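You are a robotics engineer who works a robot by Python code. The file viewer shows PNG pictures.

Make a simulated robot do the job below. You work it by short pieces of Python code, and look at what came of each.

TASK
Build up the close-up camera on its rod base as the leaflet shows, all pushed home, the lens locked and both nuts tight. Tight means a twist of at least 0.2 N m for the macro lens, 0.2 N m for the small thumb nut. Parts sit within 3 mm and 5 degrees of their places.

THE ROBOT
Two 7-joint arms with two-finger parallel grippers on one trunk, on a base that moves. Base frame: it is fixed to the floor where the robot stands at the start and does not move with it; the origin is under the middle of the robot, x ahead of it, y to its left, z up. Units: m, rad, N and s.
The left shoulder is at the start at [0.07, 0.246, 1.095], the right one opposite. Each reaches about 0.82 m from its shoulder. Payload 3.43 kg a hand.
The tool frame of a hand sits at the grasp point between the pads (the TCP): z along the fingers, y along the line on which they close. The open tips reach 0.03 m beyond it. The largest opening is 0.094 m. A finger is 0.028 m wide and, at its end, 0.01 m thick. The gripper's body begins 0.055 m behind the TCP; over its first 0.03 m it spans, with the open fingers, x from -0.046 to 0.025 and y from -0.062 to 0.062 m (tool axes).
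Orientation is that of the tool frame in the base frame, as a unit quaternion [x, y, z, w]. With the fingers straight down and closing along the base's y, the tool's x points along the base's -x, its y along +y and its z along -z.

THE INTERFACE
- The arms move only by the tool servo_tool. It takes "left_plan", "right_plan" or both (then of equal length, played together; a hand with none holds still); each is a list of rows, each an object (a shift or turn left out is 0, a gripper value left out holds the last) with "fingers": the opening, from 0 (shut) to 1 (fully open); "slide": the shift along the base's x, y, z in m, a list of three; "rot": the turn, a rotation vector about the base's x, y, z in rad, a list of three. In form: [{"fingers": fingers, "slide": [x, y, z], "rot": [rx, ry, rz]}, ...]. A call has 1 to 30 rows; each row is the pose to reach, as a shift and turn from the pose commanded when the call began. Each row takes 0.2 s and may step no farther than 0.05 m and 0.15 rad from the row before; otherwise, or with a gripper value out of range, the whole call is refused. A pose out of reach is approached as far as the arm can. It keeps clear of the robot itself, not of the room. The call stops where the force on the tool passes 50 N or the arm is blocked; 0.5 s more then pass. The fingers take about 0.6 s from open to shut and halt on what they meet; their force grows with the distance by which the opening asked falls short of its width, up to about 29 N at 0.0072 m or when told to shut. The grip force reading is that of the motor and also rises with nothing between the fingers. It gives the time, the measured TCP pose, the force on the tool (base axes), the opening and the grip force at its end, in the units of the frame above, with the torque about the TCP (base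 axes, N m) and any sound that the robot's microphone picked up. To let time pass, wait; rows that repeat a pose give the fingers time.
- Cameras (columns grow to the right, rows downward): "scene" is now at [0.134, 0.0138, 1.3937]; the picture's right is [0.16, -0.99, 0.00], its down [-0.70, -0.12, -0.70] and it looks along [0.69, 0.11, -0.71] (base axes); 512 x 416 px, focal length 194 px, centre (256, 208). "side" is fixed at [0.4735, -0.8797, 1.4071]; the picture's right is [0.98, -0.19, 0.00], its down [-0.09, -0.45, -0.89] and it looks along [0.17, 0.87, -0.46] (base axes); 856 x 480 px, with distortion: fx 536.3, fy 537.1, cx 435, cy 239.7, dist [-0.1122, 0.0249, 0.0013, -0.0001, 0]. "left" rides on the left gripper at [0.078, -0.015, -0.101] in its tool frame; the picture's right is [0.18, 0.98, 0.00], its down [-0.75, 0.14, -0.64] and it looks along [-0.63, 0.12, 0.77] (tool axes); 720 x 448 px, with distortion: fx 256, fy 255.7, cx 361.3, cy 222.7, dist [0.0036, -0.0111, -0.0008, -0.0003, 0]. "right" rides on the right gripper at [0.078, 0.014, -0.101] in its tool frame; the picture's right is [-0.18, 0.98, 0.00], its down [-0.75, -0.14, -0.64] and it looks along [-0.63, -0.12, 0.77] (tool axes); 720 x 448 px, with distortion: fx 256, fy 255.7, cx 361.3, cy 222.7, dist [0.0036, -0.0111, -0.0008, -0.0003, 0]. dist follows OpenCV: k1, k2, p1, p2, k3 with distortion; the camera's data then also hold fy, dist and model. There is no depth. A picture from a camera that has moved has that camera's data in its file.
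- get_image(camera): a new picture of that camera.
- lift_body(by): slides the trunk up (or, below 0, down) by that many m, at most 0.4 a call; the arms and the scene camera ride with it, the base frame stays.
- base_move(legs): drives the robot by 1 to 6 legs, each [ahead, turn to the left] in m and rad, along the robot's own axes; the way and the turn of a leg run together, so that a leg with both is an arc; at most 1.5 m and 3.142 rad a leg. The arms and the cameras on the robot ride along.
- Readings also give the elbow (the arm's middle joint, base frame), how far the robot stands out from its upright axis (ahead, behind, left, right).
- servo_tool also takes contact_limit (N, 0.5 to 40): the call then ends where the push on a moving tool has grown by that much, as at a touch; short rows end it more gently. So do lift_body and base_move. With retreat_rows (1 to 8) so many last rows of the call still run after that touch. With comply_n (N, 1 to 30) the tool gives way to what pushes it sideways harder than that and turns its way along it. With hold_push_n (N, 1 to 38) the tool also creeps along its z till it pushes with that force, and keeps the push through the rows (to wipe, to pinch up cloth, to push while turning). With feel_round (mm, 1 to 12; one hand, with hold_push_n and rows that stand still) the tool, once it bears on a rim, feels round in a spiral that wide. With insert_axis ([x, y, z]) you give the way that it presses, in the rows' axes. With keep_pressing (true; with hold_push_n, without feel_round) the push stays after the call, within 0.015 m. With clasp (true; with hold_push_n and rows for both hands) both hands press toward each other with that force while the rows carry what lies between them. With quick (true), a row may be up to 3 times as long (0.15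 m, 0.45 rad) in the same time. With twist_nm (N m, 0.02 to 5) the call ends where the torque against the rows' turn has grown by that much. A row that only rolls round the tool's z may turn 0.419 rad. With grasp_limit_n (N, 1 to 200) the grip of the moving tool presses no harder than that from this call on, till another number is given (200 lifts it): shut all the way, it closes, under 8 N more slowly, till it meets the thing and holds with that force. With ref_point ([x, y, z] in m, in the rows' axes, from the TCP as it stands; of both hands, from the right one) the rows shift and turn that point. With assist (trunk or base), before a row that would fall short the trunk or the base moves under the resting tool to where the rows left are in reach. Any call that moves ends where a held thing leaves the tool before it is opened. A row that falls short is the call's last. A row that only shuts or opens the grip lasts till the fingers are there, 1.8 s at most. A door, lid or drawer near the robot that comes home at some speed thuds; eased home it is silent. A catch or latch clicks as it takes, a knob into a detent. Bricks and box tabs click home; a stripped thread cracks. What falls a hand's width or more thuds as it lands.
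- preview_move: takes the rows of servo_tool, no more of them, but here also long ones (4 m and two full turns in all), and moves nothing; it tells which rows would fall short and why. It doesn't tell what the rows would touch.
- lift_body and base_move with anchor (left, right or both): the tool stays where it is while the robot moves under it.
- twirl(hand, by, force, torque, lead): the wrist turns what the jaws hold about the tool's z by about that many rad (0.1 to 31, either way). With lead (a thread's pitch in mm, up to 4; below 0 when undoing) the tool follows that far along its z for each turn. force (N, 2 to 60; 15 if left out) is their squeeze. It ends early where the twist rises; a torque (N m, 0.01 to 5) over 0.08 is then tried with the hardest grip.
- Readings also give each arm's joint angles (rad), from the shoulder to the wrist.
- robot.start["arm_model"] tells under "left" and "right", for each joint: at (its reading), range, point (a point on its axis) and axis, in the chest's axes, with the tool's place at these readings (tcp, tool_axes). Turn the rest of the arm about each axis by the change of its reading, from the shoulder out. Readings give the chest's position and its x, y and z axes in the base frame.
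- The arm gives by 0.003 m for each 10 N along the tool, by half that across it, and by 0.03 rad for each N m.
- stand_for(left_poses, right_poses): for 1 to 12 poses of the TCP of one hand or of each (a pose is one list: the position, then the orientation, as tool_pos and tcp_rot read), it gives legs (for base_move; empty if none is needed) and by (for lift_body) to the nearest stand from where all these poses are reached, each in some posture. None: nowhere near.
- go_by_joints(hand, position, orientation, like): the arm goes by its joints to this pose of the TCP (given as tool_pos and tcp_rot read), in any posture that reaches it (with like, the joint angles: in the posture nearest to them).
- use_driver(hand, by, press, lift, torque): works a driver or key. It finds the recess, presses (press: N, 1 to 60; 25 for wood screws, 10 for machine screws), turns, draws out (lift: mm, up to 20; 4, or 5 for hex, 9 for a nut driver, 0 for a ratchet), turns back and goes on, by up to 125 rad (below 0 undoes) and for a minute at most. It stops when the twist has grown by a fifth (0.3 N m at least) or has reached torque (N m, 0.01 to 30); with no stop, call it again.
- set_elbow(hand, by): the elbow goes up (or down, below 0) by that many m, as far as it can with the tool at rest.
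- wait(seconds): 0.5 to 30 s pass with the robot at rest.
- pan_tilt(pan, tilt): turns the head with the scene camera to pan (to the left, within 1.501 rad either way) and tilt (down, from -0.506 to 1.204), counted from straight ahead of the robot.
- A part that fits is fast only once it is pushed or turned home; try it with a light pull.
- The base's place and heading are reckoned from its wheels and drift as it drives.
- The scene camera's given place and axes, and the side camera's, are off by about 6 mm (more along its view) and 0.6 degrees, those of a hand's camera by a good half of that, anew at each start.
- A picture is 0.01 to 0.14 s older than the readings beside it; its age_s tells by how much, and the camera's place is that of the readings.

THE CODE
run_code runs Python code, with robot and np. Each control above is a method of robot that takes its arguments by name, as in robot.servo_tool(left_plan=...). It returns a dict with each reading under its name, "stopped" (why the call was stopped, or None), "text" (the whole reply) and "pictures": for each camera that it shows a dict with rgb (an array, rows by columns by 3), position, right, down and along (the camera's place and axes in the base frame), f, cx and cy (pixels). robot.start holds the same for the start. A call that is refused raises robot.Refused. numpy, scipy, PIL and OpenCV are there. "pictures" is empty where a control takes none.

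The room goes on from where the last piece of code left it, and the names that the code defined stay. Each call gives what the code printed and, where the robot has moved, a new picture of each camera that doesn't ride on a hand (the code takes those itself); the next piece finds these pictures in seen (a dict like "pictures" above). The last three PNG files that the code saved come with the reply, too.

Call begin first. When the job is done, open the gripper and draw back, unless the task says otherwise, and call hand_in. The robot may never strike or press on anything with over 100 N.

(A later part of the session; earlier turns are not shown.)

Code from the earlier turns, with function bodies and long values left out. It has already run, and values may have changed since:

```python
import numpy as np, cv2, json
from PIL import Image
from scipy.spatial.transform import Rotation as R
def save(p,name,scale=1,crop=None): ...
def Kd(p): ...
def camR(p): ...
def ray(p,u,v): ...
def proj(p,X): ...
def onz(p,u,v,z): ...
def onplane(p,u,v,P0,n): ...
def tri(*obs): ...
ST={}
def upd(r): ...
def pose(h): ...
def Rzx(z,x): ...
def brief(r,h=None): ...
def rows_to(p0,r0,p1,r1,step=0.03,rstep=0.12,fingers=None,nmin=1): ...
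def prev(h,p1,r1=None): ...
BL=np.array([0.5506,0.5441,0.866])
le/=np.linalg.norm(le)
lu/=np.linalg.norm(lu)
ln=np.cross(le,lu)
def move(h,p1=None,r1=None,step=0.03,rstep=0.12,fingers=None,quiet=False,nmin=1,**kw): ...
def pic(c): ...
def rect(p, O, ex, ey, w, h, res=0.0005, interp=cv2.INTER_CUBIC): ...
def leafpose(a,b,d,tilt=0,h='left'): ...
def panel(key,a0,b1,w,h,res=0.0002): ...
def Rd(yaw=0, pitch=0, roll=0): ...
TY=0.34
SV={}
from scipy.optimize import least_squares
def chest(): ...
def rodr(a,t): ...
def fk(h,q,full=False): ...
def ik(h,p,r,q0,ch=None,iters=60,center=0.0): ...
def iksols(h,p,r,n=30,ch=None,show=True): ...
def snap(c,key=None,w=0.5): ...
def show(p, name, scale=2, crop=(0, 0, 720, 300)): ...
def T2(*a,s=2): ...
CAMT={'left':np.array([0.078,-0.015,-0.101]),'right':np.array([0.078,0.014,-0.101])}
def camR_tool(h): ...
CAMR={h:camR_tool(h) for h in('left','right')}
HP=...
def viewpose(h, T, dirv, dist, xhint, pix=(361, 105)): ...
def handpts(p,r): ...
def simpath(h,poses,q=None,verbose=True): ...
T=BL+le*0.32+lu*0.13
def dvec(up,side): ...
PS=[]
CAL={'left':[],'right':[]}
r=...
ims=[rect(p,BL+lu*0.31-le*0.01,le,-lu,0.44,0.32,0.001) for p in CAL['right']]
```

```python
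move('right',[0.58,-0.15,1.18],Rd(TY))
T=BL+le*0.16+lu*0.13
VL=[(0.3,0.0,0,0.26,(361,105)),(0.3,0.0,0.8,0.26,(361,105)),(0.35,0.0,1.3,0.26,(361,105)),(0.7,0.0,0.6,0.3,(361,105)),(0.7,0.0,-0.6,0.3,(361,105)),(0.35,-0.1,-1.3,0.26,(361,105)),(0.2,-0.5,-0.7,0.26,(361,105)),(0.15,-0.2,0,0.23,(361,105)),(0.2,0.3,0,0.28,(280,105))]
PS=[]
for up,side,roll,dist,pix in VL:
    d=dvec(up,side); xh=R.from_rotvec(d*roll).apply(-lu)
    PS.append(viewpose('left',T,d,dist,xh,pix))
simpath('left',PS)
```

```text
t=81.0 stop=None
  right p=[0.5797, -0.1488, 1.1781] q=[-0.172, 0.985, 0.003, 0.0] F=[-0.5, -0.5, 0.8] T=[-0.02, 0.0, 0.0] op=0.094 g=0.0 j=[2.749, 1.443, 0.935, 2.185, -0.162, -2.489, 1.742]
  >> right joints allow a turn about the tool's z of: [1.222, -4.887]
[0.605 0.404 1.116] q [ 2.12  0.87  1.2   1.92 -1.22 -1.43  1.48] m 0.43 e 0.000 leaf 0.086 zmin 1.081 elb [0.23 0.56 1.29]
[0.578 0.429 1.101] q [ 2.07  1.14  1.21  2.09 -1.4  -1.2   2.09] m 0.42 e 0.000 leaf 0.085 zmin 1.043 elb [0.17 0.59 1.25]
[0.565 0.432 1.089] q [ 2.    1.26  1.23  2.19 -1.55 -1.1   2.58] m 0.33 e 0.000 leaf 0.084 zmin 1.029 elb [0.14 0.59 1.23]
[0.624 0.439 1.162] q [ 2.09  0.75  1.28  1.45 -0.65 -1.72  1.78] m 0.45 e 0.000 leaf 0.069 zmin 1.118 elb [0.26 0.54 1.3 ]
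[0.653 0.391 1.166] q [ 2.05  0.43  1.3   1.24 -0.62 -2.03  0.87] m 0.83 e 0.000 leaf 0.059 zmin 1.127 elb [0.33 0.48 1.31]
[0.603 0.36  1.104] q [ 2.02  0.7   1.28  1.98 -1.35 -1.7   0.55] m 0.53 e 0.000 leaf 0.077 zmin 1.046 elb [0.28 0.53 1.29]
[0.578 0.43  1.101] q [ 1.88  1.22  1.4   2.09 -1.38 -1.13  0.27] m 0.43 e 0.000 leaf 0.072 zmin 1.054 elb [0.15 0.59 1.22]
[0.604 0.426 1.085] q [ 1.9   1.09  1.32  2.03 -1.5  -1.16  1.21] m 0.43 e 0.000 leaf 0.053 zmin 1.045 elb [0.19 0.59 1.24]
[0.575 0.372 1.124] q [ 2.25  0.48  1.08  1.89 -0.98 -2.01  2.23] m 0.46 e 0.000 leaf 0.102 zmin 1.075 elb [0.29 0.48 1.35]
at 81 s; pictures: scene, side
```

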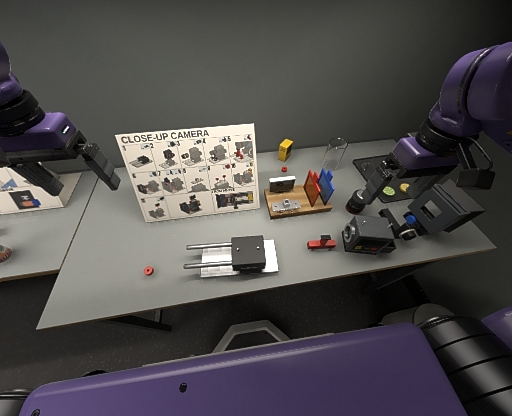

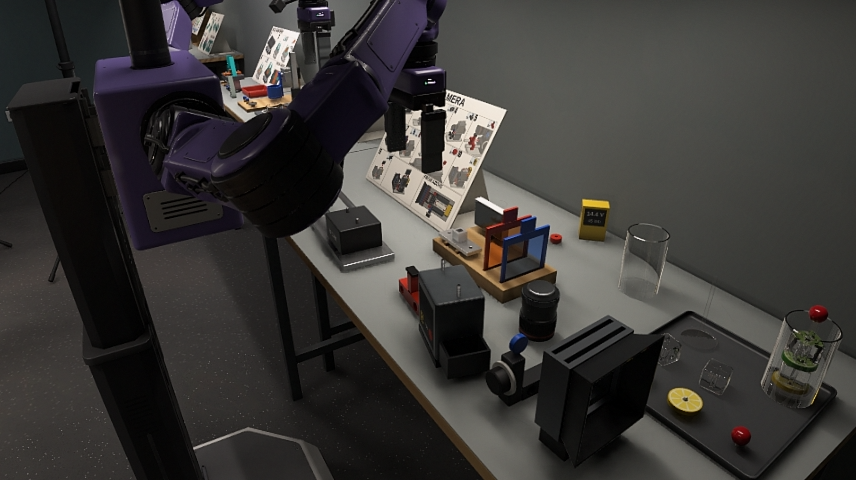

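```python
for p_,r_ in PS:
    r=move('left',p_,r_,quiet=True)
    if r['stopped'] or 'short' in r['text']: brief(r,'left'); break
    CAL['left'].append(snap('left',w=0.7))
move('left',[0.50,0.42,1.15],Rd(TY))
views=CAL['right']+CAL['left']
O=BL+lu*0.31-le*0.01; RES=0.0005
def maskimg(p):
    m=np.zeros((448,720,3),np.uint8)
    if p['cam']=='right': poly=[(3,3),(716,3),(716,300),(610,300),(590,220),(470,125),(435,130),(435,215),(300,225),(295,170),(255,160),(130,285),(3,285)]
    else: poly=[(3,3),(716,3),(716,285),(570,285),(470,165),(425,165),(420,230),(292,215),(290,130),(250,130),(130,260),(130,300),(3,300)]
    cv2.fillPoly(m,[np.array(poly)],(255,255,255)); return m
RI=[];RM=[]
for p in views:
    RI.append(cv2.GaussianBlur(cv2.cvtColor(rect(p,O,le,-lu,0.44,0.32,RES),cv2.COLOR_RGB2GRAY).astype(np.float32),(0,0),1.5))
    q=dict(p); q['rgb']=maskimg(p); RM.append(rect(q,O,le,-lu,0.44,0.32,RES,cv2.INTER_NEAREST)[...,0]>128)
HW=28
def match(i,j,x,y,S=30):
    if min(x,y)<HW+S+1 or x+HW+S+2>RI[0].shape[1] or y+HW+S+2>RI[0].shape[0]: return None
    t=RI[i][y-HW:y+HW+1,x-HW:x+HW+1]
    c=cv2.matchTemplate(RI[j][y-HW-S:y+HW+S+1,x-HW-S:x+HW+S+1],t,cv2.TM_CCOEFF_NORMED)
    _,mx,_,(a,b)=cv2.minMaxLoc(c)
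    if mx<0.9 or a in(0,2*S) or b in(0,2*S): return None
    da=0.5*(c[b,a-1]-c[b,a+1])/(c[b,a-1]-2*c[b,a]+c[b,a+1]); db=0.5*(c[b-1,a]-c[b+1,a])/(c[b-1,a]-2*c[b,a]+c[b+1,a])
    xx,yy=x+a-S,y+b-S
    if not RM[j][yy-HW:yy+HW+1,xx-HW:xx+HW+1].all(): return None
    return xx+da,yy+db
tracks=[]
for y in range(70,580,36):
    for x in range(70,820,36):
        ok=[i for i in range(len(views)) if RM[i][y-HW:y+HW+1,x-HW:x+HW+1].all()]
        if len(ok)<3: continue
        i=ok[len(tracks)%len(ok)]
        t=RI[i][y-HW:y+HW+1,x-HW:x+HW+1]; gx,gy=np.gradient(t); ev=np.linalg.eigvalsh([[np.mean(gx*gx),np.mean(gx*gy)],[np.mean(gx*gy),np.mean(gy*gy)]])
        if ev[0]<6: continue
        tr=[(i,x,y)]
        for j in range(len(views)):
            if j!=i:
                m=match(i,j,x,y)
                if m: tr.append((j,)+m)
        if len(tr)>=3: tracks.append([(j,proj(views[j],O+le*a*RES-lu*b*RES)[0]) for j,a,b in tr])
print(len(tracks),sum(map(len,tracks)),np.bincount([j for t in tracks for j,_ in t]))
```

```text
t=107.5 stop=None
  left p=[0.4983, 0.4178, 1.152] q=[-0.168, 0.986, -0.002, 0.0] F=[-0.4, -0.9, -0.1] T=[0.0, 0.02, -0.01] op=0.0939 g=0.1 j=[2.215, 0.963, 1.239, 1.881, -0.483, -2.04, 1.56]
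  >> left joints allow a turn about the tool's z of: [5.236, -2.793]
212 1765 [125  64  80  87  84  97  70  84 103 143 114  69  68  95 123  71  95 100  93]
at 108 s; pictures: scene, side
```

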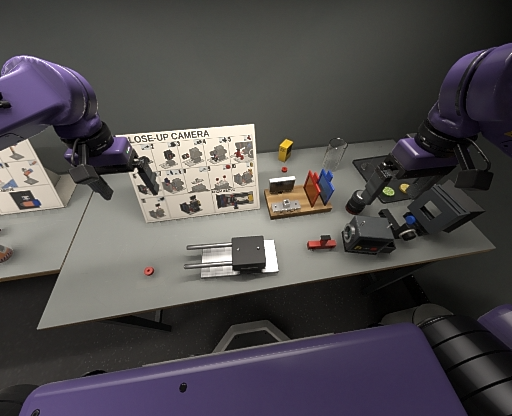

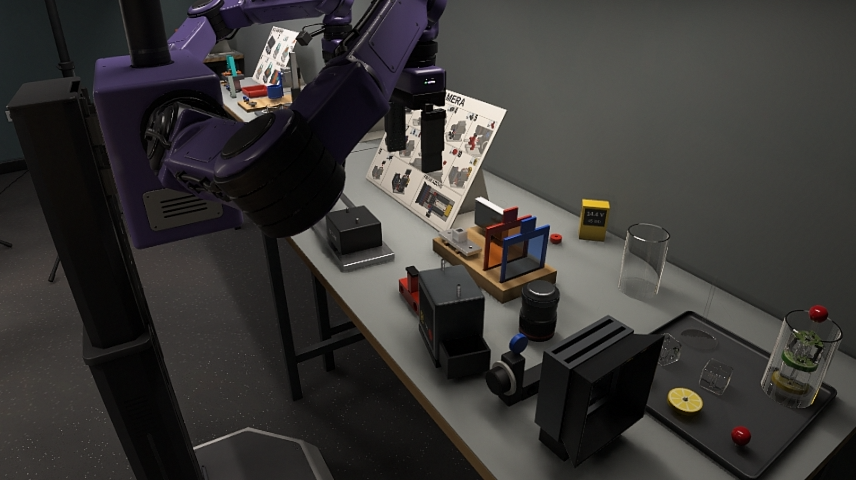

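```python
oi=np.array([k for k,t in enumerate(tracks) for _ in t]); oj=np.array([j for t in tracks for j,_ in t]); ouv=np.array([uv for t in tracks for _,uv in t])
K,d=Kd(views[0])
oxy=cv2.undistortPoints(ouv.reshape(-1,1,2),K,d).reshape(-1,2); od=np.c_[oxy,np.ones(len(oxy))]; od/=np.linalg.norm(od,axis=1)[:,None]
VP=np.array([p['position'] for p in views]); VR=np.array([camR(p) for p in views]); VC=np.array([0 if p['cam']=='right' else 1 for p in views]); NV=len(views)
def cams(x):
    c=x[:12].reshape(2,6); n=x[12:].reshape(NV,6)
    P=VP+np.einsum('vij,vj->vi',VR,c[VC,:3])+n[:,:3]
    Rr=R.from_rotvec(n[:,3:]).as_matrix()@VR@R.from_rotvec(c[VC,3:]).as_matrix()
    return P,Rr
def solvepts(P,Rr):
    w=np.einsum('oij,oj->oi',Rr[oj],od); M=np.eye(3)-w[:,:,None]*w[:,None,:]
    A=np.zeros((len(tracks),3,3)); b=np.zeros((len(tracks),3)); np.add.at(A,oi,M); np.add.at(b,oi,np.einsum('oij,oj->oi',M,P[oj]))
    return np.linalg.solve(A,b[...,None])[...,0]
def resf(x,sp=0.0006,sr=0.002):
    P,Rr=cams(x); X=solvepts(P,Rr)
    Xc=np.einsum('oji,oj->oi',Rr[oj],X[oi]-P[oj]); e=(Xc[:,:2]/Xc[:,2:]-oxy)*256
    e=e/np.sqrt(1+(e/0.6)**2)**0.5
    n=x[12:].reshape(NV,6); c=x[:12].reshape(2,6)
    return np.r_[e.ravel()/0.4,(n[:,:3]/sp).ravel(),(n[:,3:]/sr).ravel(),(c[:,:3]/0.004).ravel(),(c[:,3:]/0.008).ravel()]
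x0=np.zeros(12+6*NV); print('before',np.std(resf(x0)[:2*len(oi)])*0.4)
sol=least_squares(resf,x0,x_scale=0.001,max_nfev=25); x=sol.x
print('after',np.std(sol.fun[:2*len(oi)])*0.4)
cov=np.linalg.inv(sol.jac.T@sol.jac); print('sd',np.sqrt(np.diag(cov))[:12]*1000)
print(x[:12].reshape(2,6)*1000); print(np.round(x[12:].reshape(NV,6)*1000,1))
for k,h in enumerate(['right','left']): print(h,'tool frame shift',CAMR[h]@x[6*k:6*k+3]*1000)
X=solvepts(*cams(x)); c0=X.mean(0); u,s,vt=np.linalg.svd(X-c0); print(vt[2],np.std((X-c0)@vt[2]),(c0-BL)@ln)
```

```text
before 0.8720804512085123
after 0.11461881951669868
sd [0.3298 0.5295 0.7942 1.0825 1.1482 1.319  0.3398 0.5197 0.7993 1.1315 1.1428 1.3325]
[[ 2.0499  2.2709  4.9735  1.3782 -2.9558 -6.1335]
 [-0.9185  3.3485 -4.4021 -1.4252 10.5334 -6.9055]]
[[ 0.  -0.4  0.2  0.8  0.7 -0.3]
 [ 0.4 -0.  -0.3  0.8 -0.6 -0.9]
 [-0.9 -0.1 -0.  -0.1  1.2  1.1]
 [ 0.5  0.4  0.3  0.4 -0.1  1. ]
 [-0.5  0.4  0.6  0.6  0.2 -0.4]
 [-0.1 -0.5 -1.  -1.  -0.3  1. ]
 [ 0.1  0.2 -0.7 -0.1  1.   0.7]
 [ 0.3  0.1 -0.2 -0.7  0.9 -0.6]
 [-0.5  0.4 -0.1 -0.5  0.7  0. ]
 [-1.1 -0.3  0.6 -0.5  0.1  1. ]
 [-0.1 -0.3 -0.1 -0.5  1.  -1. ]
 [ 0.   0.1  0.1  0.  -0.7 -0. ]
 [-0.  -0.3  0.3 -0.  -0.5 -0.4]
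 [ 0.3  0.1  0.3 -0.3 -1.6 -0.9]
 [-0.1  0.5  0.4 -0.1 -0.6  0.2]
 [ 0.3  0.1 -0.3  0.7 -1.3  0.6]
 [ 0.7  0.5  0.7 -1.5 -1.6  1.3]
 [ 0.2 -0.3 -0.4  0.1  1.1 -0.3]
 [ 0.3 -0.5 -0.3  0.4  0.4  1. ]]
right tool frame shift [-5.2252  1.1053  2.3602]
left tool frame shift [ 0.076  -0.9578 -5.5238]
[-0.8122 -0.3005  0.5   ] 0.0002655692902069065 0.00014338969478729094
at 108 s; pictures: none, as the robot has not moved
```

```python
CORR={'right':x[:6].copy(),'left':x[6:12].copy()}
def fix(p,h):
    if p.get('fixed') or h not in CORR: return p
    Rc=camR(p); c=CORR[h]; p['position']=np.array(p['position'])+Rc@c[:3]; Rc=Rc@R.from_rotvec(c[3:]).as_matrix()
    p['right'],p['down'],p['along']=Rc[:,0],Rc[:,1],Rc[:,2]; p['fixed']=True; return p
def snap(c,key=None,w=0.5):
    if w: upd(robot.wait(seconds=w))
    p=pic(c); p['t']=ST['time_s']; p['cam']=c
    if c in('left','right'):
        p['op']=ST[c+'_opening']; p['tp']=pose(c)[0].copy(); p['tq']=R.from_matrix(camR(p)@CAMR[c].T); fix(p,c)
    if key: SV[key]=p
    return p
for h in CAL:
    for p in CAL[h]: fix(p,h)
def tw(X,Y,z):
    c,s=np.cos(TY),np.sin(TY); return np.array([c*X-s*Y,s*X+c*Y,z])
def wt(p):
    c,s=np.cos(TY),np.sin(TY); p=np.array(p); return np.stack([c*p[...,0]+s*p[...,1],-s*p[...,0]+c*p[...,1],p[...,2]],-1)
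move('right',tw(0.60,-0.02,1.14),Rd(TY+0.3),quiet=True)
move('right',tw(0.555,0.05,1.02),Rd(TY,0.1)); show(snap('right','B1'),'a.png')
move('right',tw(0.54,-0.01,1.02),Rd(TY+np.pi/2,0.0)); show(snap('right','B2'),'b.png')
move('right',tw(0.54,0.13,1.02),Rd(TY+np.pi/2,-0.1)); show(snap('right','B3'),'c.png')
```

```text
t=112.2 stop=None
  right p=[0.5073, 0.2313, 1.0217] q=[-0.173, 0.984, 0.007, 0.048] F=[1.0, -0.5, 0.3] T=[-0.02, 0.01, 0.01] op=0.094 g=0.0 j=[2.103, 0.129, 1.159, 1.799, -0.81, -1.37, 1.88]
  >> right joints allow a turn about the tool's z of: [1.745, -5.585]
t=116.2 stop=None
  right p=[0.5101, 0.1703, 1.0195] q=[0.815, -0.579, -0.002, 0.0] F=[-0.4, -0.3, 0.4] T=[0.01, -0.02, 0.03] op=0.094 g=0.0 j=[1.836, 0.422, 1.382, 1.963, -0.86, -1.686, 0.442]
  >> right joints allow a turn about the tool's z of: [3.665, -4.189]
t=118.3 stop=None
  right p=[0.4662, 0.3016, 1.0207] q=[0.817, -0.574, 0.042, 0.029] F=[-0.7, -0.2, -0.1] T=[-0.01, -0.01, 0.01] op=0.094 g=0.1 j=[1.84, -0.134, 1.379, 1.44, -0.719, -1.796, 0.501]
  >> right joints allow a turn about the tool's z of: [2.269, -4.189]
at 119 s; pictures: scene, side, a.png, b.png, c.png
```

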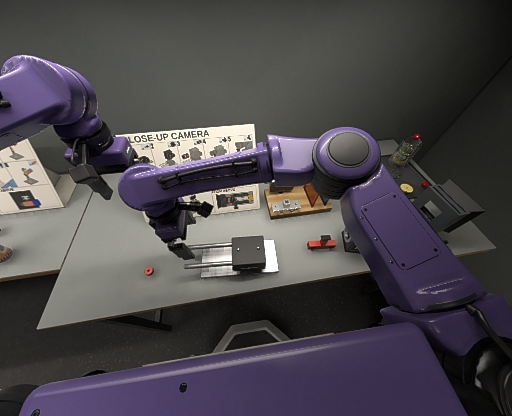

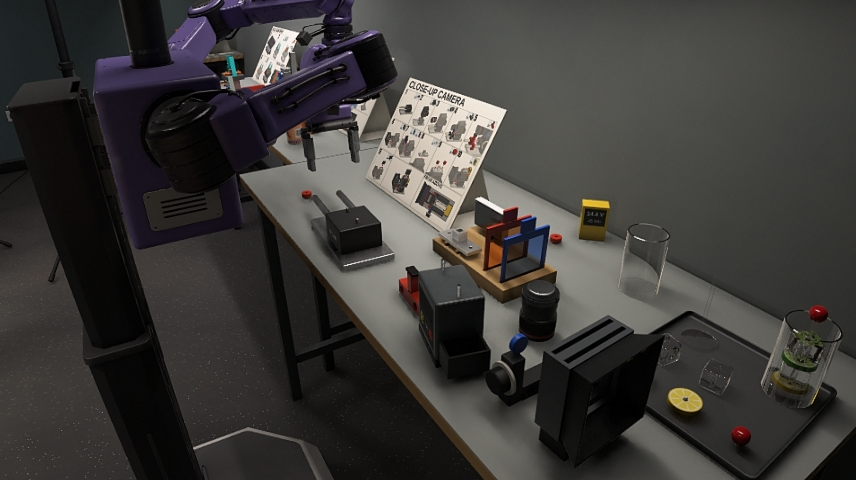

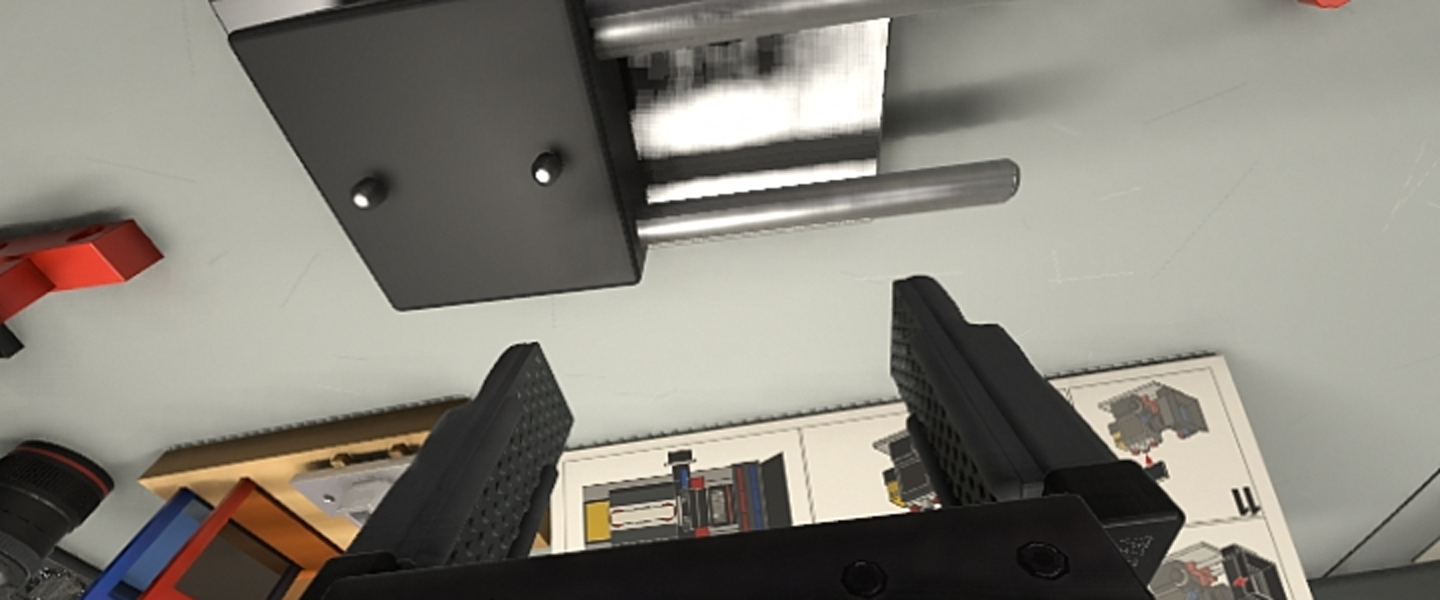

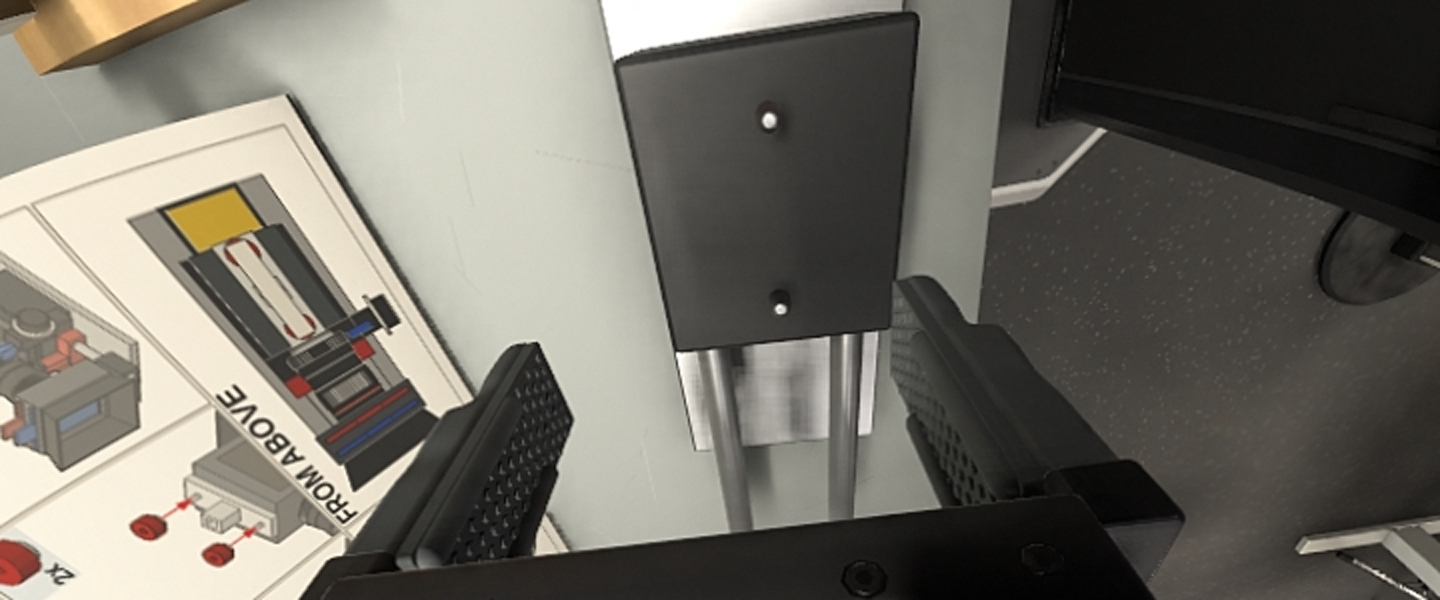

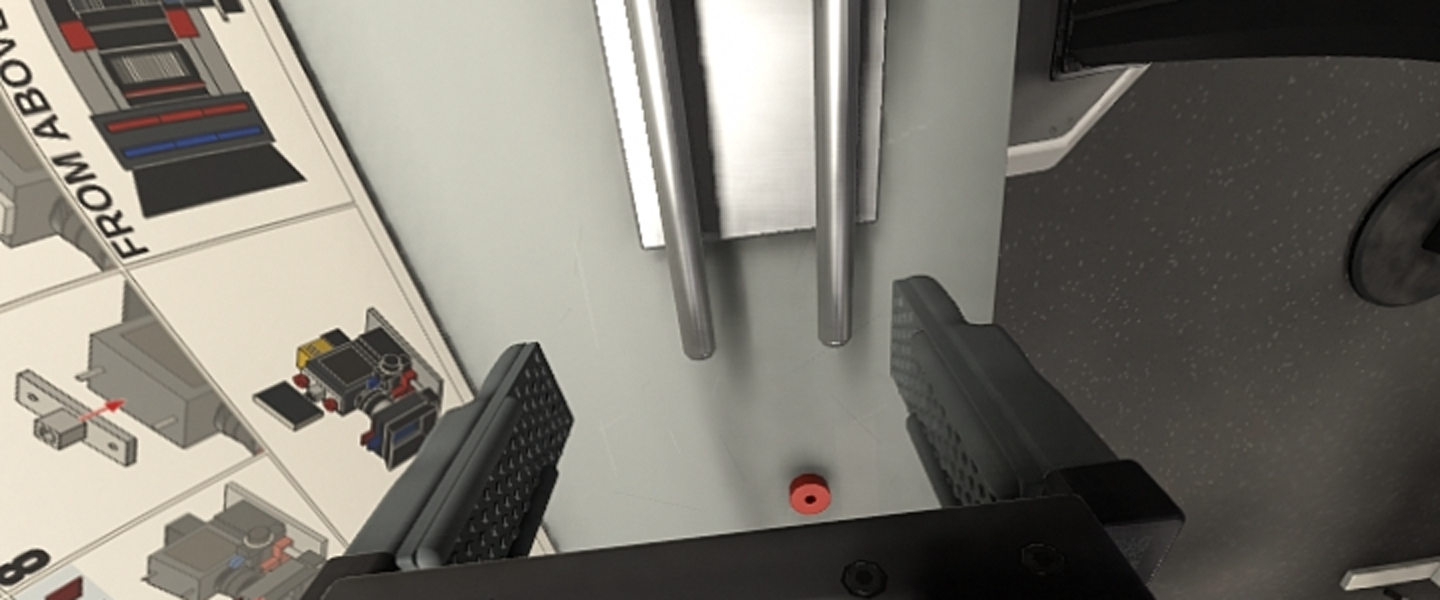

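```python
def TT(d,s=2):
    out={}
    for n,a in d.items():
        X,e=T2(*a,s=s); out[n]=X; print(n,'world',X,'table',wt(X),e)
    return out
o=TT(dict(pinB=[('B1',360,200),('B2',769,120)],pinF=[('B1',542,176),('B2',780,309)],
 blkBN=[('B1',228,36),('B2',918,14)],blkBF=[('B1',397,311),('B2',615,60)],blkFF=[('B1',639,284),('B2',675,351)],
 plFF=[('B2',694,450),('B3',642,249),('B1',875,217)],plFN=[('B2',872,434),('B3',876,220)],
 rodF=[('B1',1017,177),('B3',700,353)]))
d=o['pinF']-o['pinB']; print(np.linalg.norm(d),np.arctan2(d[1],d[0])-np.pi/2)
d=o['blkFF']-o['blkBF']; print(np.linalg.norm(d),np.arctan2(d[1],d[0])-np.pi/2)
print(wt(onz(SV['B3'],834/2,341/2,o['rodF'][2])),wt(onz(SV['B3'],810/2,499/2,0.876)))
```

```text
pinB world [0.505  0.1175 0.9393] table [ 0.5152 -0.0576  0.9393] [0.3, 0.3]
pinF world [0.4882 0.1758 0.9394] table [0.5189 0.0029 0.9394] [0.3, 0.3]
blkBN world [0.4674 0.0869 0.9279] table [ 0.4696 -0.074   0.9279] [0.1, 0.1]
blkBF world [0.5529 0.1113 0.9281] table [ 0.5584 -0.0795  0.9281] [0.2, 0.2]
blkFF world [0.5258 0.2064 0.9281] table [0.5645 0.0192 0.9281] [0.0, 0.0]
plFF world [0.507  0.3064 0.8724] table [0.5802 0.1198 0.8724] [1.6, 1.9, 1.9]
plFN world [0.4041 0.2725 0.8793] table [0.4719 0.1221 0.8793] [0.5, 0.5]
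rodF world [0.4712 0.3377 0.9105] table [0.5569 0.1613 0.9105] [2.3, 2.3]
0.060619697839395394 0.2794556895832736
0.09889947219749366 0.2773321128654054
[0.4967 0.1632 0.9105] [0.513  0.2836 0.876 ]
at 119 s; pictures: none, as the robot has not moved
```

```python
from scipy.ndimage import map_coordinates
def seg(a,b,n=None,trim=0.1):
    a=np.array(a,float);b=np.array(b,float); L=np.linalg.norm(b-a); n=n or 12
    t=np.linspace(trim,1-trim,n)[:,None]; return a+(b-a)*t,np.tile((b-a)/L,(n,1))
def box(lo,hi,C,only=None,sil=False):
    # returns list of (pts,tan,visible) in local frame; C camera position in local frame
    out=[]; B=np.array([lo,hi],float)
    for ax in range(3):
        i,j=[k for k in range(3) if k!=ax]
        for si in(0,1):
            for sj in(0,1):
                name='xyz'[i]+'-+'[si]+'xyz'[j]+'-+'[sj]
                if only is not None and not any(o in name for o in only): continue
                vi=(C[i]-B[si,i])*(2*si-1)>0; vj=(C[j]-B[sj,j])*(2*sj-1)>0
                a=np.zeros(3);a[i]=B[si,i];a[j]=B[sj,j];b=a.copy();a[ax]=B[0,ax];b[ax]=B[1,ax]
                out.append(seg(a,b)+(np.full(12,(vi!=vj) if sil else (vi or vj)),))
    return out
def cyl(a,b,r,C,n=12,trim=0.1):
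    a=np.array(a,float);b=np.array(b,float); d=(b-a)/np.linalg.norm(b-a); v=(C-a)-d*np.dot(C-a,d); D=np.linalg.norm(v); v/=D; w=np.cross(d,v)
    c=min(r/D,0.99); s=np.sqrt(1-c*c)
    return [seg(a+r*(c*v+k*s*w),b+r*(c*v+k*s*w),n,trim)+(np.ones(n,bool),) for k in(-1,1)]
def circ(c,ax,r,C,part='all',n=24):
    c=np.array(c,float); ax=np.array(ax,float); ax/=np.linalg.norm(ax); u=np.cross(ax,[0.3,0.5,0.81]); u/=np.linalg.norm(u); v=np.cross(ax,u)
    t=np.linspace(0,2*np.pi,n,endpoint=False)[:,None]; N=np.cos(t)*u+np.sin(t)*v; P=c+r*N
    f=np.einsum('ij,ij->i',C-P,N)/np.linalg.norm(C-P,axis=1)
    vis=np.ones(n,bool) if part=='all' else (f>0.05 if part=='near' else f<-0.05)
    return [(P,-np.sin(t)*u+np.cos(t)*v,vis)]
def frame(P): return np.array([P['x'],P['y'],P['z']]),R.from_rotvec([0,0,P.get('yaw',0)])*R.from_rotvec([P.get('rx',0),P.get('ry',0),0])*P.get('R0',R.identity())
def evalm(model,P,p):
    o,Rr=frame(P); C=Rr.inv().apply(np.array(p['position'])-o); L=model(P,C,p)
    X=np.vstack([l[0] for l in L]); Tn=np.vstack([l[1] for l in L]); V=np.concatenate([l[2] for l in L])
    X=Rr.apply(X)+o; V=V&((X-p['position'])@camR(p)[:,2]>0.25*np.linalg.norm(X-p['position'],axis=1))
    return X,Rr.apply(Tn),V
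def fingermask(p):
    m=np.full((448,720),255,np.uint8)
    if p.get('cam') not in('left','right'): return np.full(p['rgb'].shape[:2],255,np.uint8)
    h=p['op']/2
    def hull(pts):
        uv=proj(p,p['tp']+p['tq'].apply(np.array(pts))); cv2.fillConvexPoly(m,cv2.convexHull(np.clip(uv,-3000,3000).astype(np.int32)),0)
    for s in(-1,1): hull([[x,s*(h+y),z] for x in(-.016,.016) for y,z in((-.0015,.032),(.012,.032),(-.0015,-.055),(.02,0.005),(.024,-.055))])
    hull([[x,y,z] for x in(-.03,.027) for y in(-.066,.066) for z in(-.052,-.07)]); m[300:]=0; m[:3]=0; m[:,:3]=0; m[:,-3:]=0
    return m
def fit(model,P,free,views,searches=(6,4,2.5,2),thr=4,prior=None,verbose=True):
    P=dict(P); G=[cv2.GaussianBlur(np.sqrt(p['rgb'].astype(np.float32)/255)*255,(0,0),0.6) for p in views]; M=[fingermask(p) for p in views]; P0=dict(P)
    for S in searches:
        data=[]
        for p,g,m in zip(views,G,M):
            X,Tn,V=evalm(model,P,p); uv=proj(p,X); t=proj(p,X+Tn*1e-4)-uv; t/=np.linalg.norm(t,axis=1)[:,None]+1e-12; n=np.c_[-t[:,1],t[:,0]]
            ui=np.round(np.clip(uv,-1,2000)).astype(int); ok=V&(ui[:,0]>=0)&(ui[:,0]<m.shape[1])&(ui[:,1]>=0)&(ui[:,1]<m.shape[0])
            ok[ok]&=m[ui[ok,1],ui[ok,0]]>0; idx=np.where(ok)[0]
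            s=np.arange(-S-0.5,S+0.51,0.25); prof=0
            for dt in(-1,0,1):
                Q=uv[idx,None]+n[idx,None]*s[None,:,None]+t[idx,None]*dt
                prof=prof+np.stack([map_coordinates(g[...,c],[Q[...,1],Q[...,0]],order=1,mode='nearest') for c in range(3)],-1)/3
            gr=np.linalg.norm(prof[:,4:]-prof[:,:-4],axis=2)/np.sqrt(3); ss=s[2:-2]
            k=(gr*np.exp(-0.5*(ss/S)**2)).argmax(1) if len(idx) else np.array([],int); good=(gr[np.arange(len(idx)),k]>thr)&(k>0)&(k<len(ss)-1)
            idx=idx[good]; data.append((idx,uv[idx]+n[idx]*ss[k[good]][:,None],n[idx]))
        def rf(x):
            Q=dict(P); Q.update(zip(free,x))
            e=[np.einsum('ij,ij->i',proj(p,evalm(model,Q,p)[0][idx])-tg,n) for p,(idx,tg,n) in zip(views,data) if len(idx)]
            return np.concatenate(e+[[(Q[k]-P0[k])/((prior or {}).get(k,0.2 if k in('yaw','rx','ry') else 0.02)) for k in free]])
        sol=least_squares(rf,[P[k] for k in free],loss='cauchy',f_scale=0.6,x_scale=[0.02 if k in('yaw','rx','ry') else 0.001 for k in free],max_nfev=12,diff_step=None)
        P.update(zip(free,sol.x))
    if verbose:
        sd=np.sqrt(np.diag(np.linalg.pinv(sol.jac.T@sol.jac)))*0.5
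        print('n',[len(d[0]) for d in data],'mad %.2f'%np.median(np.abs(sol.fun)),' '.join('%s=%.4f(%.1f)'%(k,P[k],s*1000) for k,s in zip(free,sd)))
    return P
def overlay(model,P,p,scale=3,pad=25,gamma=0.7,box_=None):
    X,Tn,V=evalm(model,P,p); uv=proj(p,X[V]); H,W=p['rgb'].shape[:2]
    ins=(uv[:,0]>0)&(uv[:,0]<W)&(uv[:,1]>0)&(uv[:,1]<min(H,320) if p.get('cam') in('left','right') else uv[:,1]<H); uv=uv[ins]
    x0,y0=np.maximum(uv.min(0)-pad,0).astype(int); x1,y1=np.minimum(uv.max(0)+pad,[W,H]).astype(int)
    if box_: x0,y0,x1,y1=box_
    im=cv2.resize((((p['rgb'][y0:y1,x0:x1]/255.)**gamma)*255).astype(np.uint8),None,fx=scale,fy=scale,interpolation=cv2.INTER_CUBIC)
    for u,v in uv: cv2.circle(im,(int(round(((u-x0+0.5)*scale-0.5)*4)),int(round(((v-y0+0.5)*scale-0.5)*4))),6,(0,255,0),-1,cv2.LINE_AA,2)
    return im
def tile(ims,name,W=1500):
    rows=[];cur=[];w=0
    for im in ims:
        if cur and w+im.shape[1]>W: rows.append(cur);cur=[];w=0
        cur.append(im); w+=im.shape[1]+4
    rows.append(cur); Wm=max(sum(i.shape[1]+4 for i in r) for r in rows); out=np.full((sum(max(i.shape[0] for i in r)+4 for r in rows),Wm,3),255,np.uint8); y=0
    for r in rows:
        x=0
        for i in r: out[y:y+i.shape[0],x:x+i.shape[1]]=i; x+=i.shape[1]+4
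        y+=max(i.shape[0] for i in r)+4
    Image.fromarray(out).save(name)
def m_base(P,C,p):
    L=box([-P['hx'],-P['hy'],-0.05],[P['hx'],P['hy'],0],C,only=['z+'],sil=True)
    for s in(-1,1):
        L+=cyl([s*P['rs'],0.06,P['zr']],[s*P['rs'],P['rl'],P['zr']],P['rr'],C)
        L+=circ([s*P['rs'],P['rl'],P['zr']],[0,1,0],P['rr']-0.001,C,'far' if C[1]<P['rl'] else 'all',n=12)
        L+=circ([0,s*P['ps'],P['pz']],[0,0,1],0.002,C,n=8)
    return L
c=(o['pinB']+o['pinF'])/2
PB=dict(x=c[0],y=c[1],z=0.928,yaw=0.278,hx=0.0445,hy=0.0495,rs=0.03,zr=-0.0175,rr=0.0075,rl=0.19,ps=0.03,pz=0.0113)
vs=[SV[k] for k in('B1','B2','B3')]
PB=fit(m_base,PB,['x','y','z','yaw','hx','hy','rs','zr','rr','rl','ps','pz'],vs)
tile([overlay(m_base,PB,p,2.5) for p in vs],'a.png')
```

```text
n [74, 80, 49] mad 0.25 x=0.4966(0.1) y=0.1466(0.1) z=0.9272(0.5) yaw=0.2848(0.7) hx=0.0454(0.2) hy=0.0509(0.4) rs=0.0300(0.1) zr=-0.0176(0.7) rr=0.0072(0.1) rl=0.1939(0.4) ps=0.0303(0.1) pz=0.0121(0.6)
at 119 s; pictures: a.png
```

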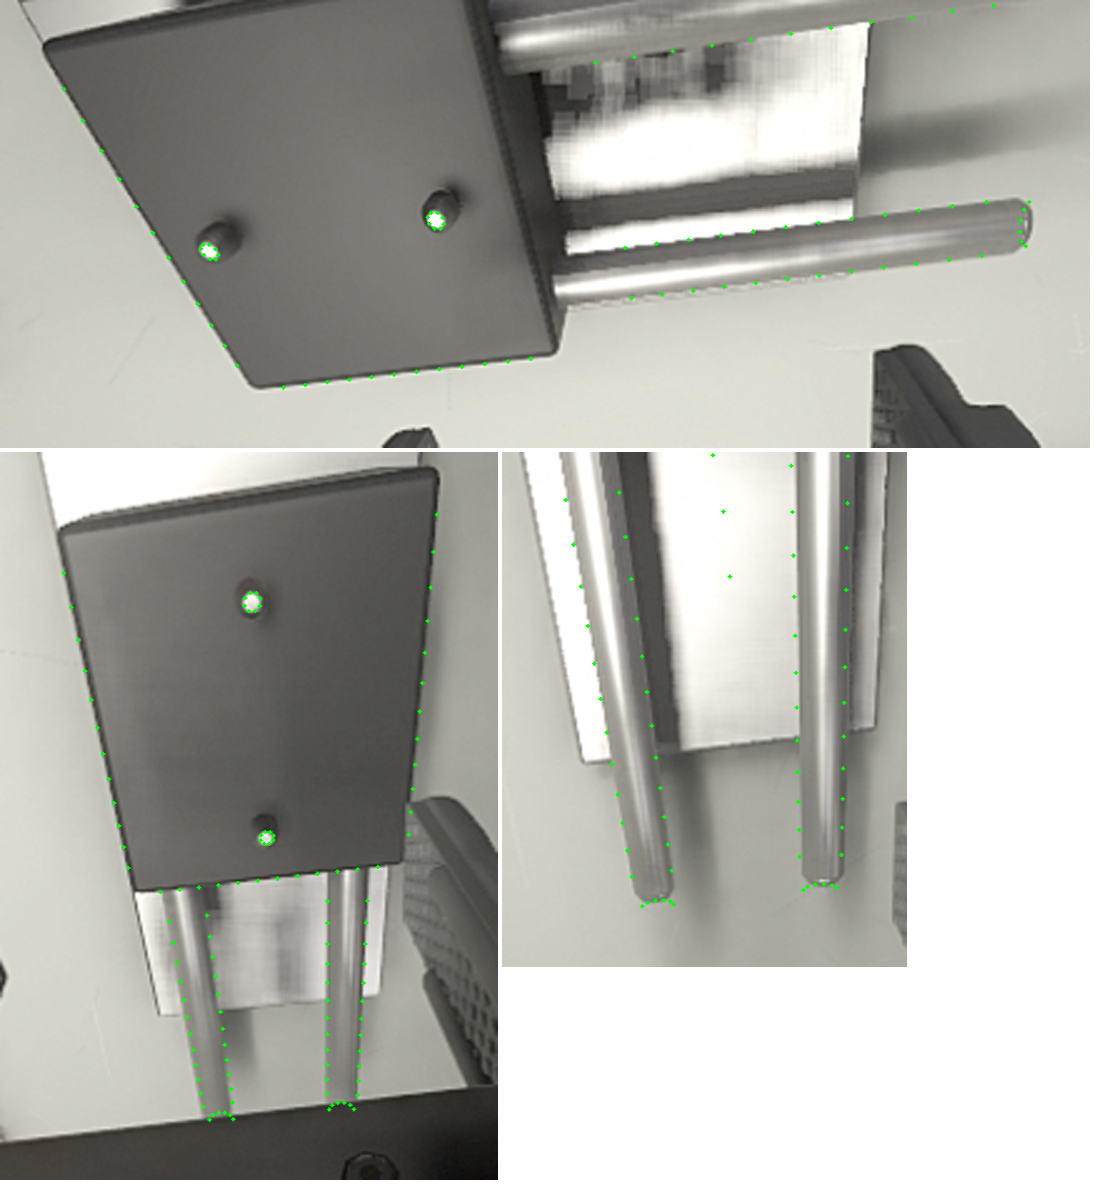

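```python
move('right',tw(0.53,-0.05,1.10),Rd(TY+0.8),quiet=True)
# look at mount from left-front
Tb=np.array([0.615,-0.165,0.935])
p_,r_=viewpose('right',Tb,[-0.45,0.75,0.62],0.21,[0,0.3,-1])
print(p_,r_.as_matrix()); simpath('right',[(np.array([0.55,-0.05,1.1]),Rd(0)),(p_,r_)])
p2,r2=viewpose('right',[0.6,-0.21,0.94],[-0.6,0.0,0.8],0.24,[-1,0,0]); simpath('right',[(p2,r2)])
```

```text
[ 0.5765 -0.1327  1.0266] [[-0.2611  0.8736  0.4106]
 [ 0.7319  0.4565 -0.506 ]
 [-0.6295  0.1684 -0.7586]]
[ 0.55 -0.05  1.1 ] q [ 2.41  1.21  1.04  2.34 -0.57 -1.92  2.01] m 0.17 e 0.000 leaf 0.252 zmin 1.070 elb [ 0.46 -0.37  1.28]
[ 0.576 -0.133  1.027] q [ 2.97 -0.26  0.17  2.51 -0.91 -0.64  2.85] m 0.00 e 0.027 leaf 0.198 zmin 0.985 elb [ 0.33 -0.06  1.46]
[ 0.566 -0.219  1.067] q [ 2.17  2.18  1.32  2.51 -1.07 -2.06  1.45] m 0.00 e 0.053 leaf 0.271 zmin 1.031 elb [ 0.27 -0.44  1.11]
at 121 s; pictures: scene, side
```

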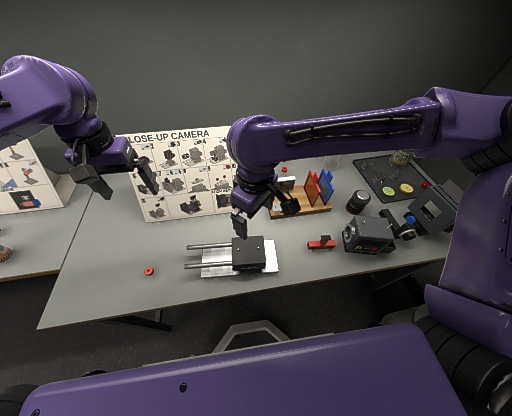

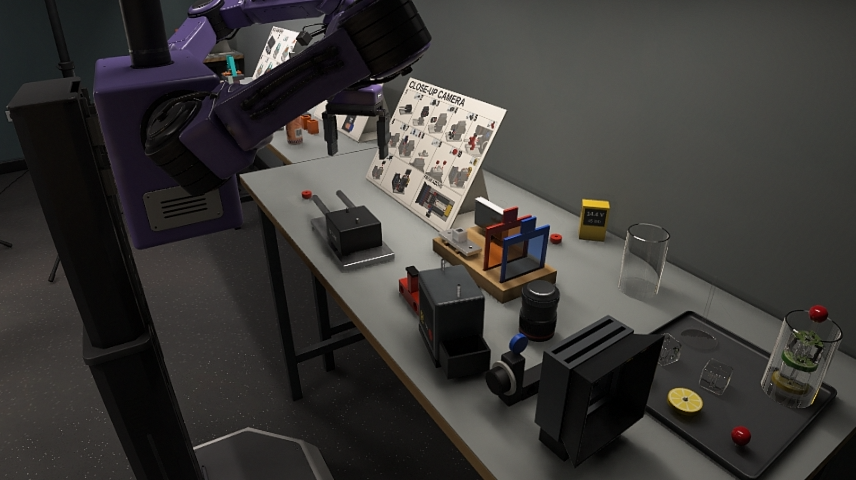

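```python
PS=[(np.array([0.63,-0.06,1.02]),Rd(0.1)),(np.array([0.625,-0.17,1.07]),Rd(0.4)),(np.array([0.62,-0.19,1.06]),Rd(0.1+np.pi/2)),(np.array([0.625,-0.25,1.06]),Rd(0.1+np.pi/2))]
simpath('right',PS)
ims=[]
for i,(p_,r_) in enumerate(PS):
    if i==1: move('right',[0.63,-0.06,1.07],quiet=True)
    r=move('right',p_,r_)
    if r['stopped'] or 'short' in r['text']: break
    p=snap('right','C%d'%i); ims.append(cv2.resize(p['rgb'][:300],None,fx=2,fy=2,interpolation=cv2.INTER_CUBIC))
tile(ims[:2],'a.png'); tile(ims[2:],'b.png')
```

```text
[ 0.63 -0.06  1.02] q [ 2.19  1.16  0.95  2.13 -0.88 -1.69  1.63] m 0.35 e 0.000 leaf 0.155 zmin 0.990 elb [ 0.49 -0.36  1.26]
[ 0.625 -0.17   1.07 ] q [ 2.2   1.57  1.15  2.18 -0.69 -2.16  1.31] m 0.33 e 0.000 leaf 0.227 zmin 1.040 elb [ 0.41 -0.42  1.2 ]
[ 0.62 -0.19  1.06] q [ 2.04  1.65  1.29  2.2  -0.72 -2.17 -0.01] m 0.31 e 0.000 leaf 0.195 zmin 1.030 elb [ 0.39 -0.43  1.19]
[ 0.625 -0.25   1.06 ] q [ 1.9   1.78  1.45  2.14 -0.73 -2.22 -0.17] m 0.32 e 0.000 leaf 0.209 zmin 1.030 elb [ 0.36 -0.44  1.18]
t=123.3 stop=None
  right p=[0.6289, -0.0612, 1.0204] q=[-0.046, 0.999, 0.0, 0.002] F=[0.0, 0.5, -1.1] T=[-0.04, 0.0, -0.01] op=0.094 g=0.1 j=[2.265, 1.14, 0.869, 2.133, -0.871, -1.655, 1.616]
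  >> right joints allow a turn about the tool's z of: [2.967, -4.712]
t=126.2 stop=None
  right p=[0.6234, -0.1702, 1.0703] q=[-0.2, 0.98, -0.002, 0.003] F=[-0.3, -0.3, 0.1] T=[0.0, 0.0, 0.0] op=0.094 g=0.1 j=[2.485, 1.569, 0.866, 2.187, -0.702, -2.159, 1.314]
  >> right joints allow a turn about the tool's z of: [1.571, -4.189]
t=129.4 stop=None
  right p=[0.6214, -0.1893, 1.0589] q=[0.74, -0.673, -0.002, 0.002] F=[0.2, -0.9, 0.6] T=[-0.02, -0.01, -0.02] op=0.094 g=0.0 j=[2.512, 1.66, 0.84, 2.194, -0.707, -2.232, 0.038]
  >> right joints allow a turn about the tool's z of: [2.967, -3.142]
t=131.0 stop=None
  right p=[0.6241, -0.2506, 1.0606] q=[0.742, -0.67, 0.0, 0.002] F=[0.1, 0.3, -0.6] T=[0.01, 0.01, -0.01] op=0.094 g=0.1 j=[2.489, 1.831, 0.937, 2.143, -0.651, -2.457, -0.007]
  >> right joints allow a turn about the tool's z of: [3.142, -3.316]
at 132 s; pictures: scene, side, a.png, b.png
```

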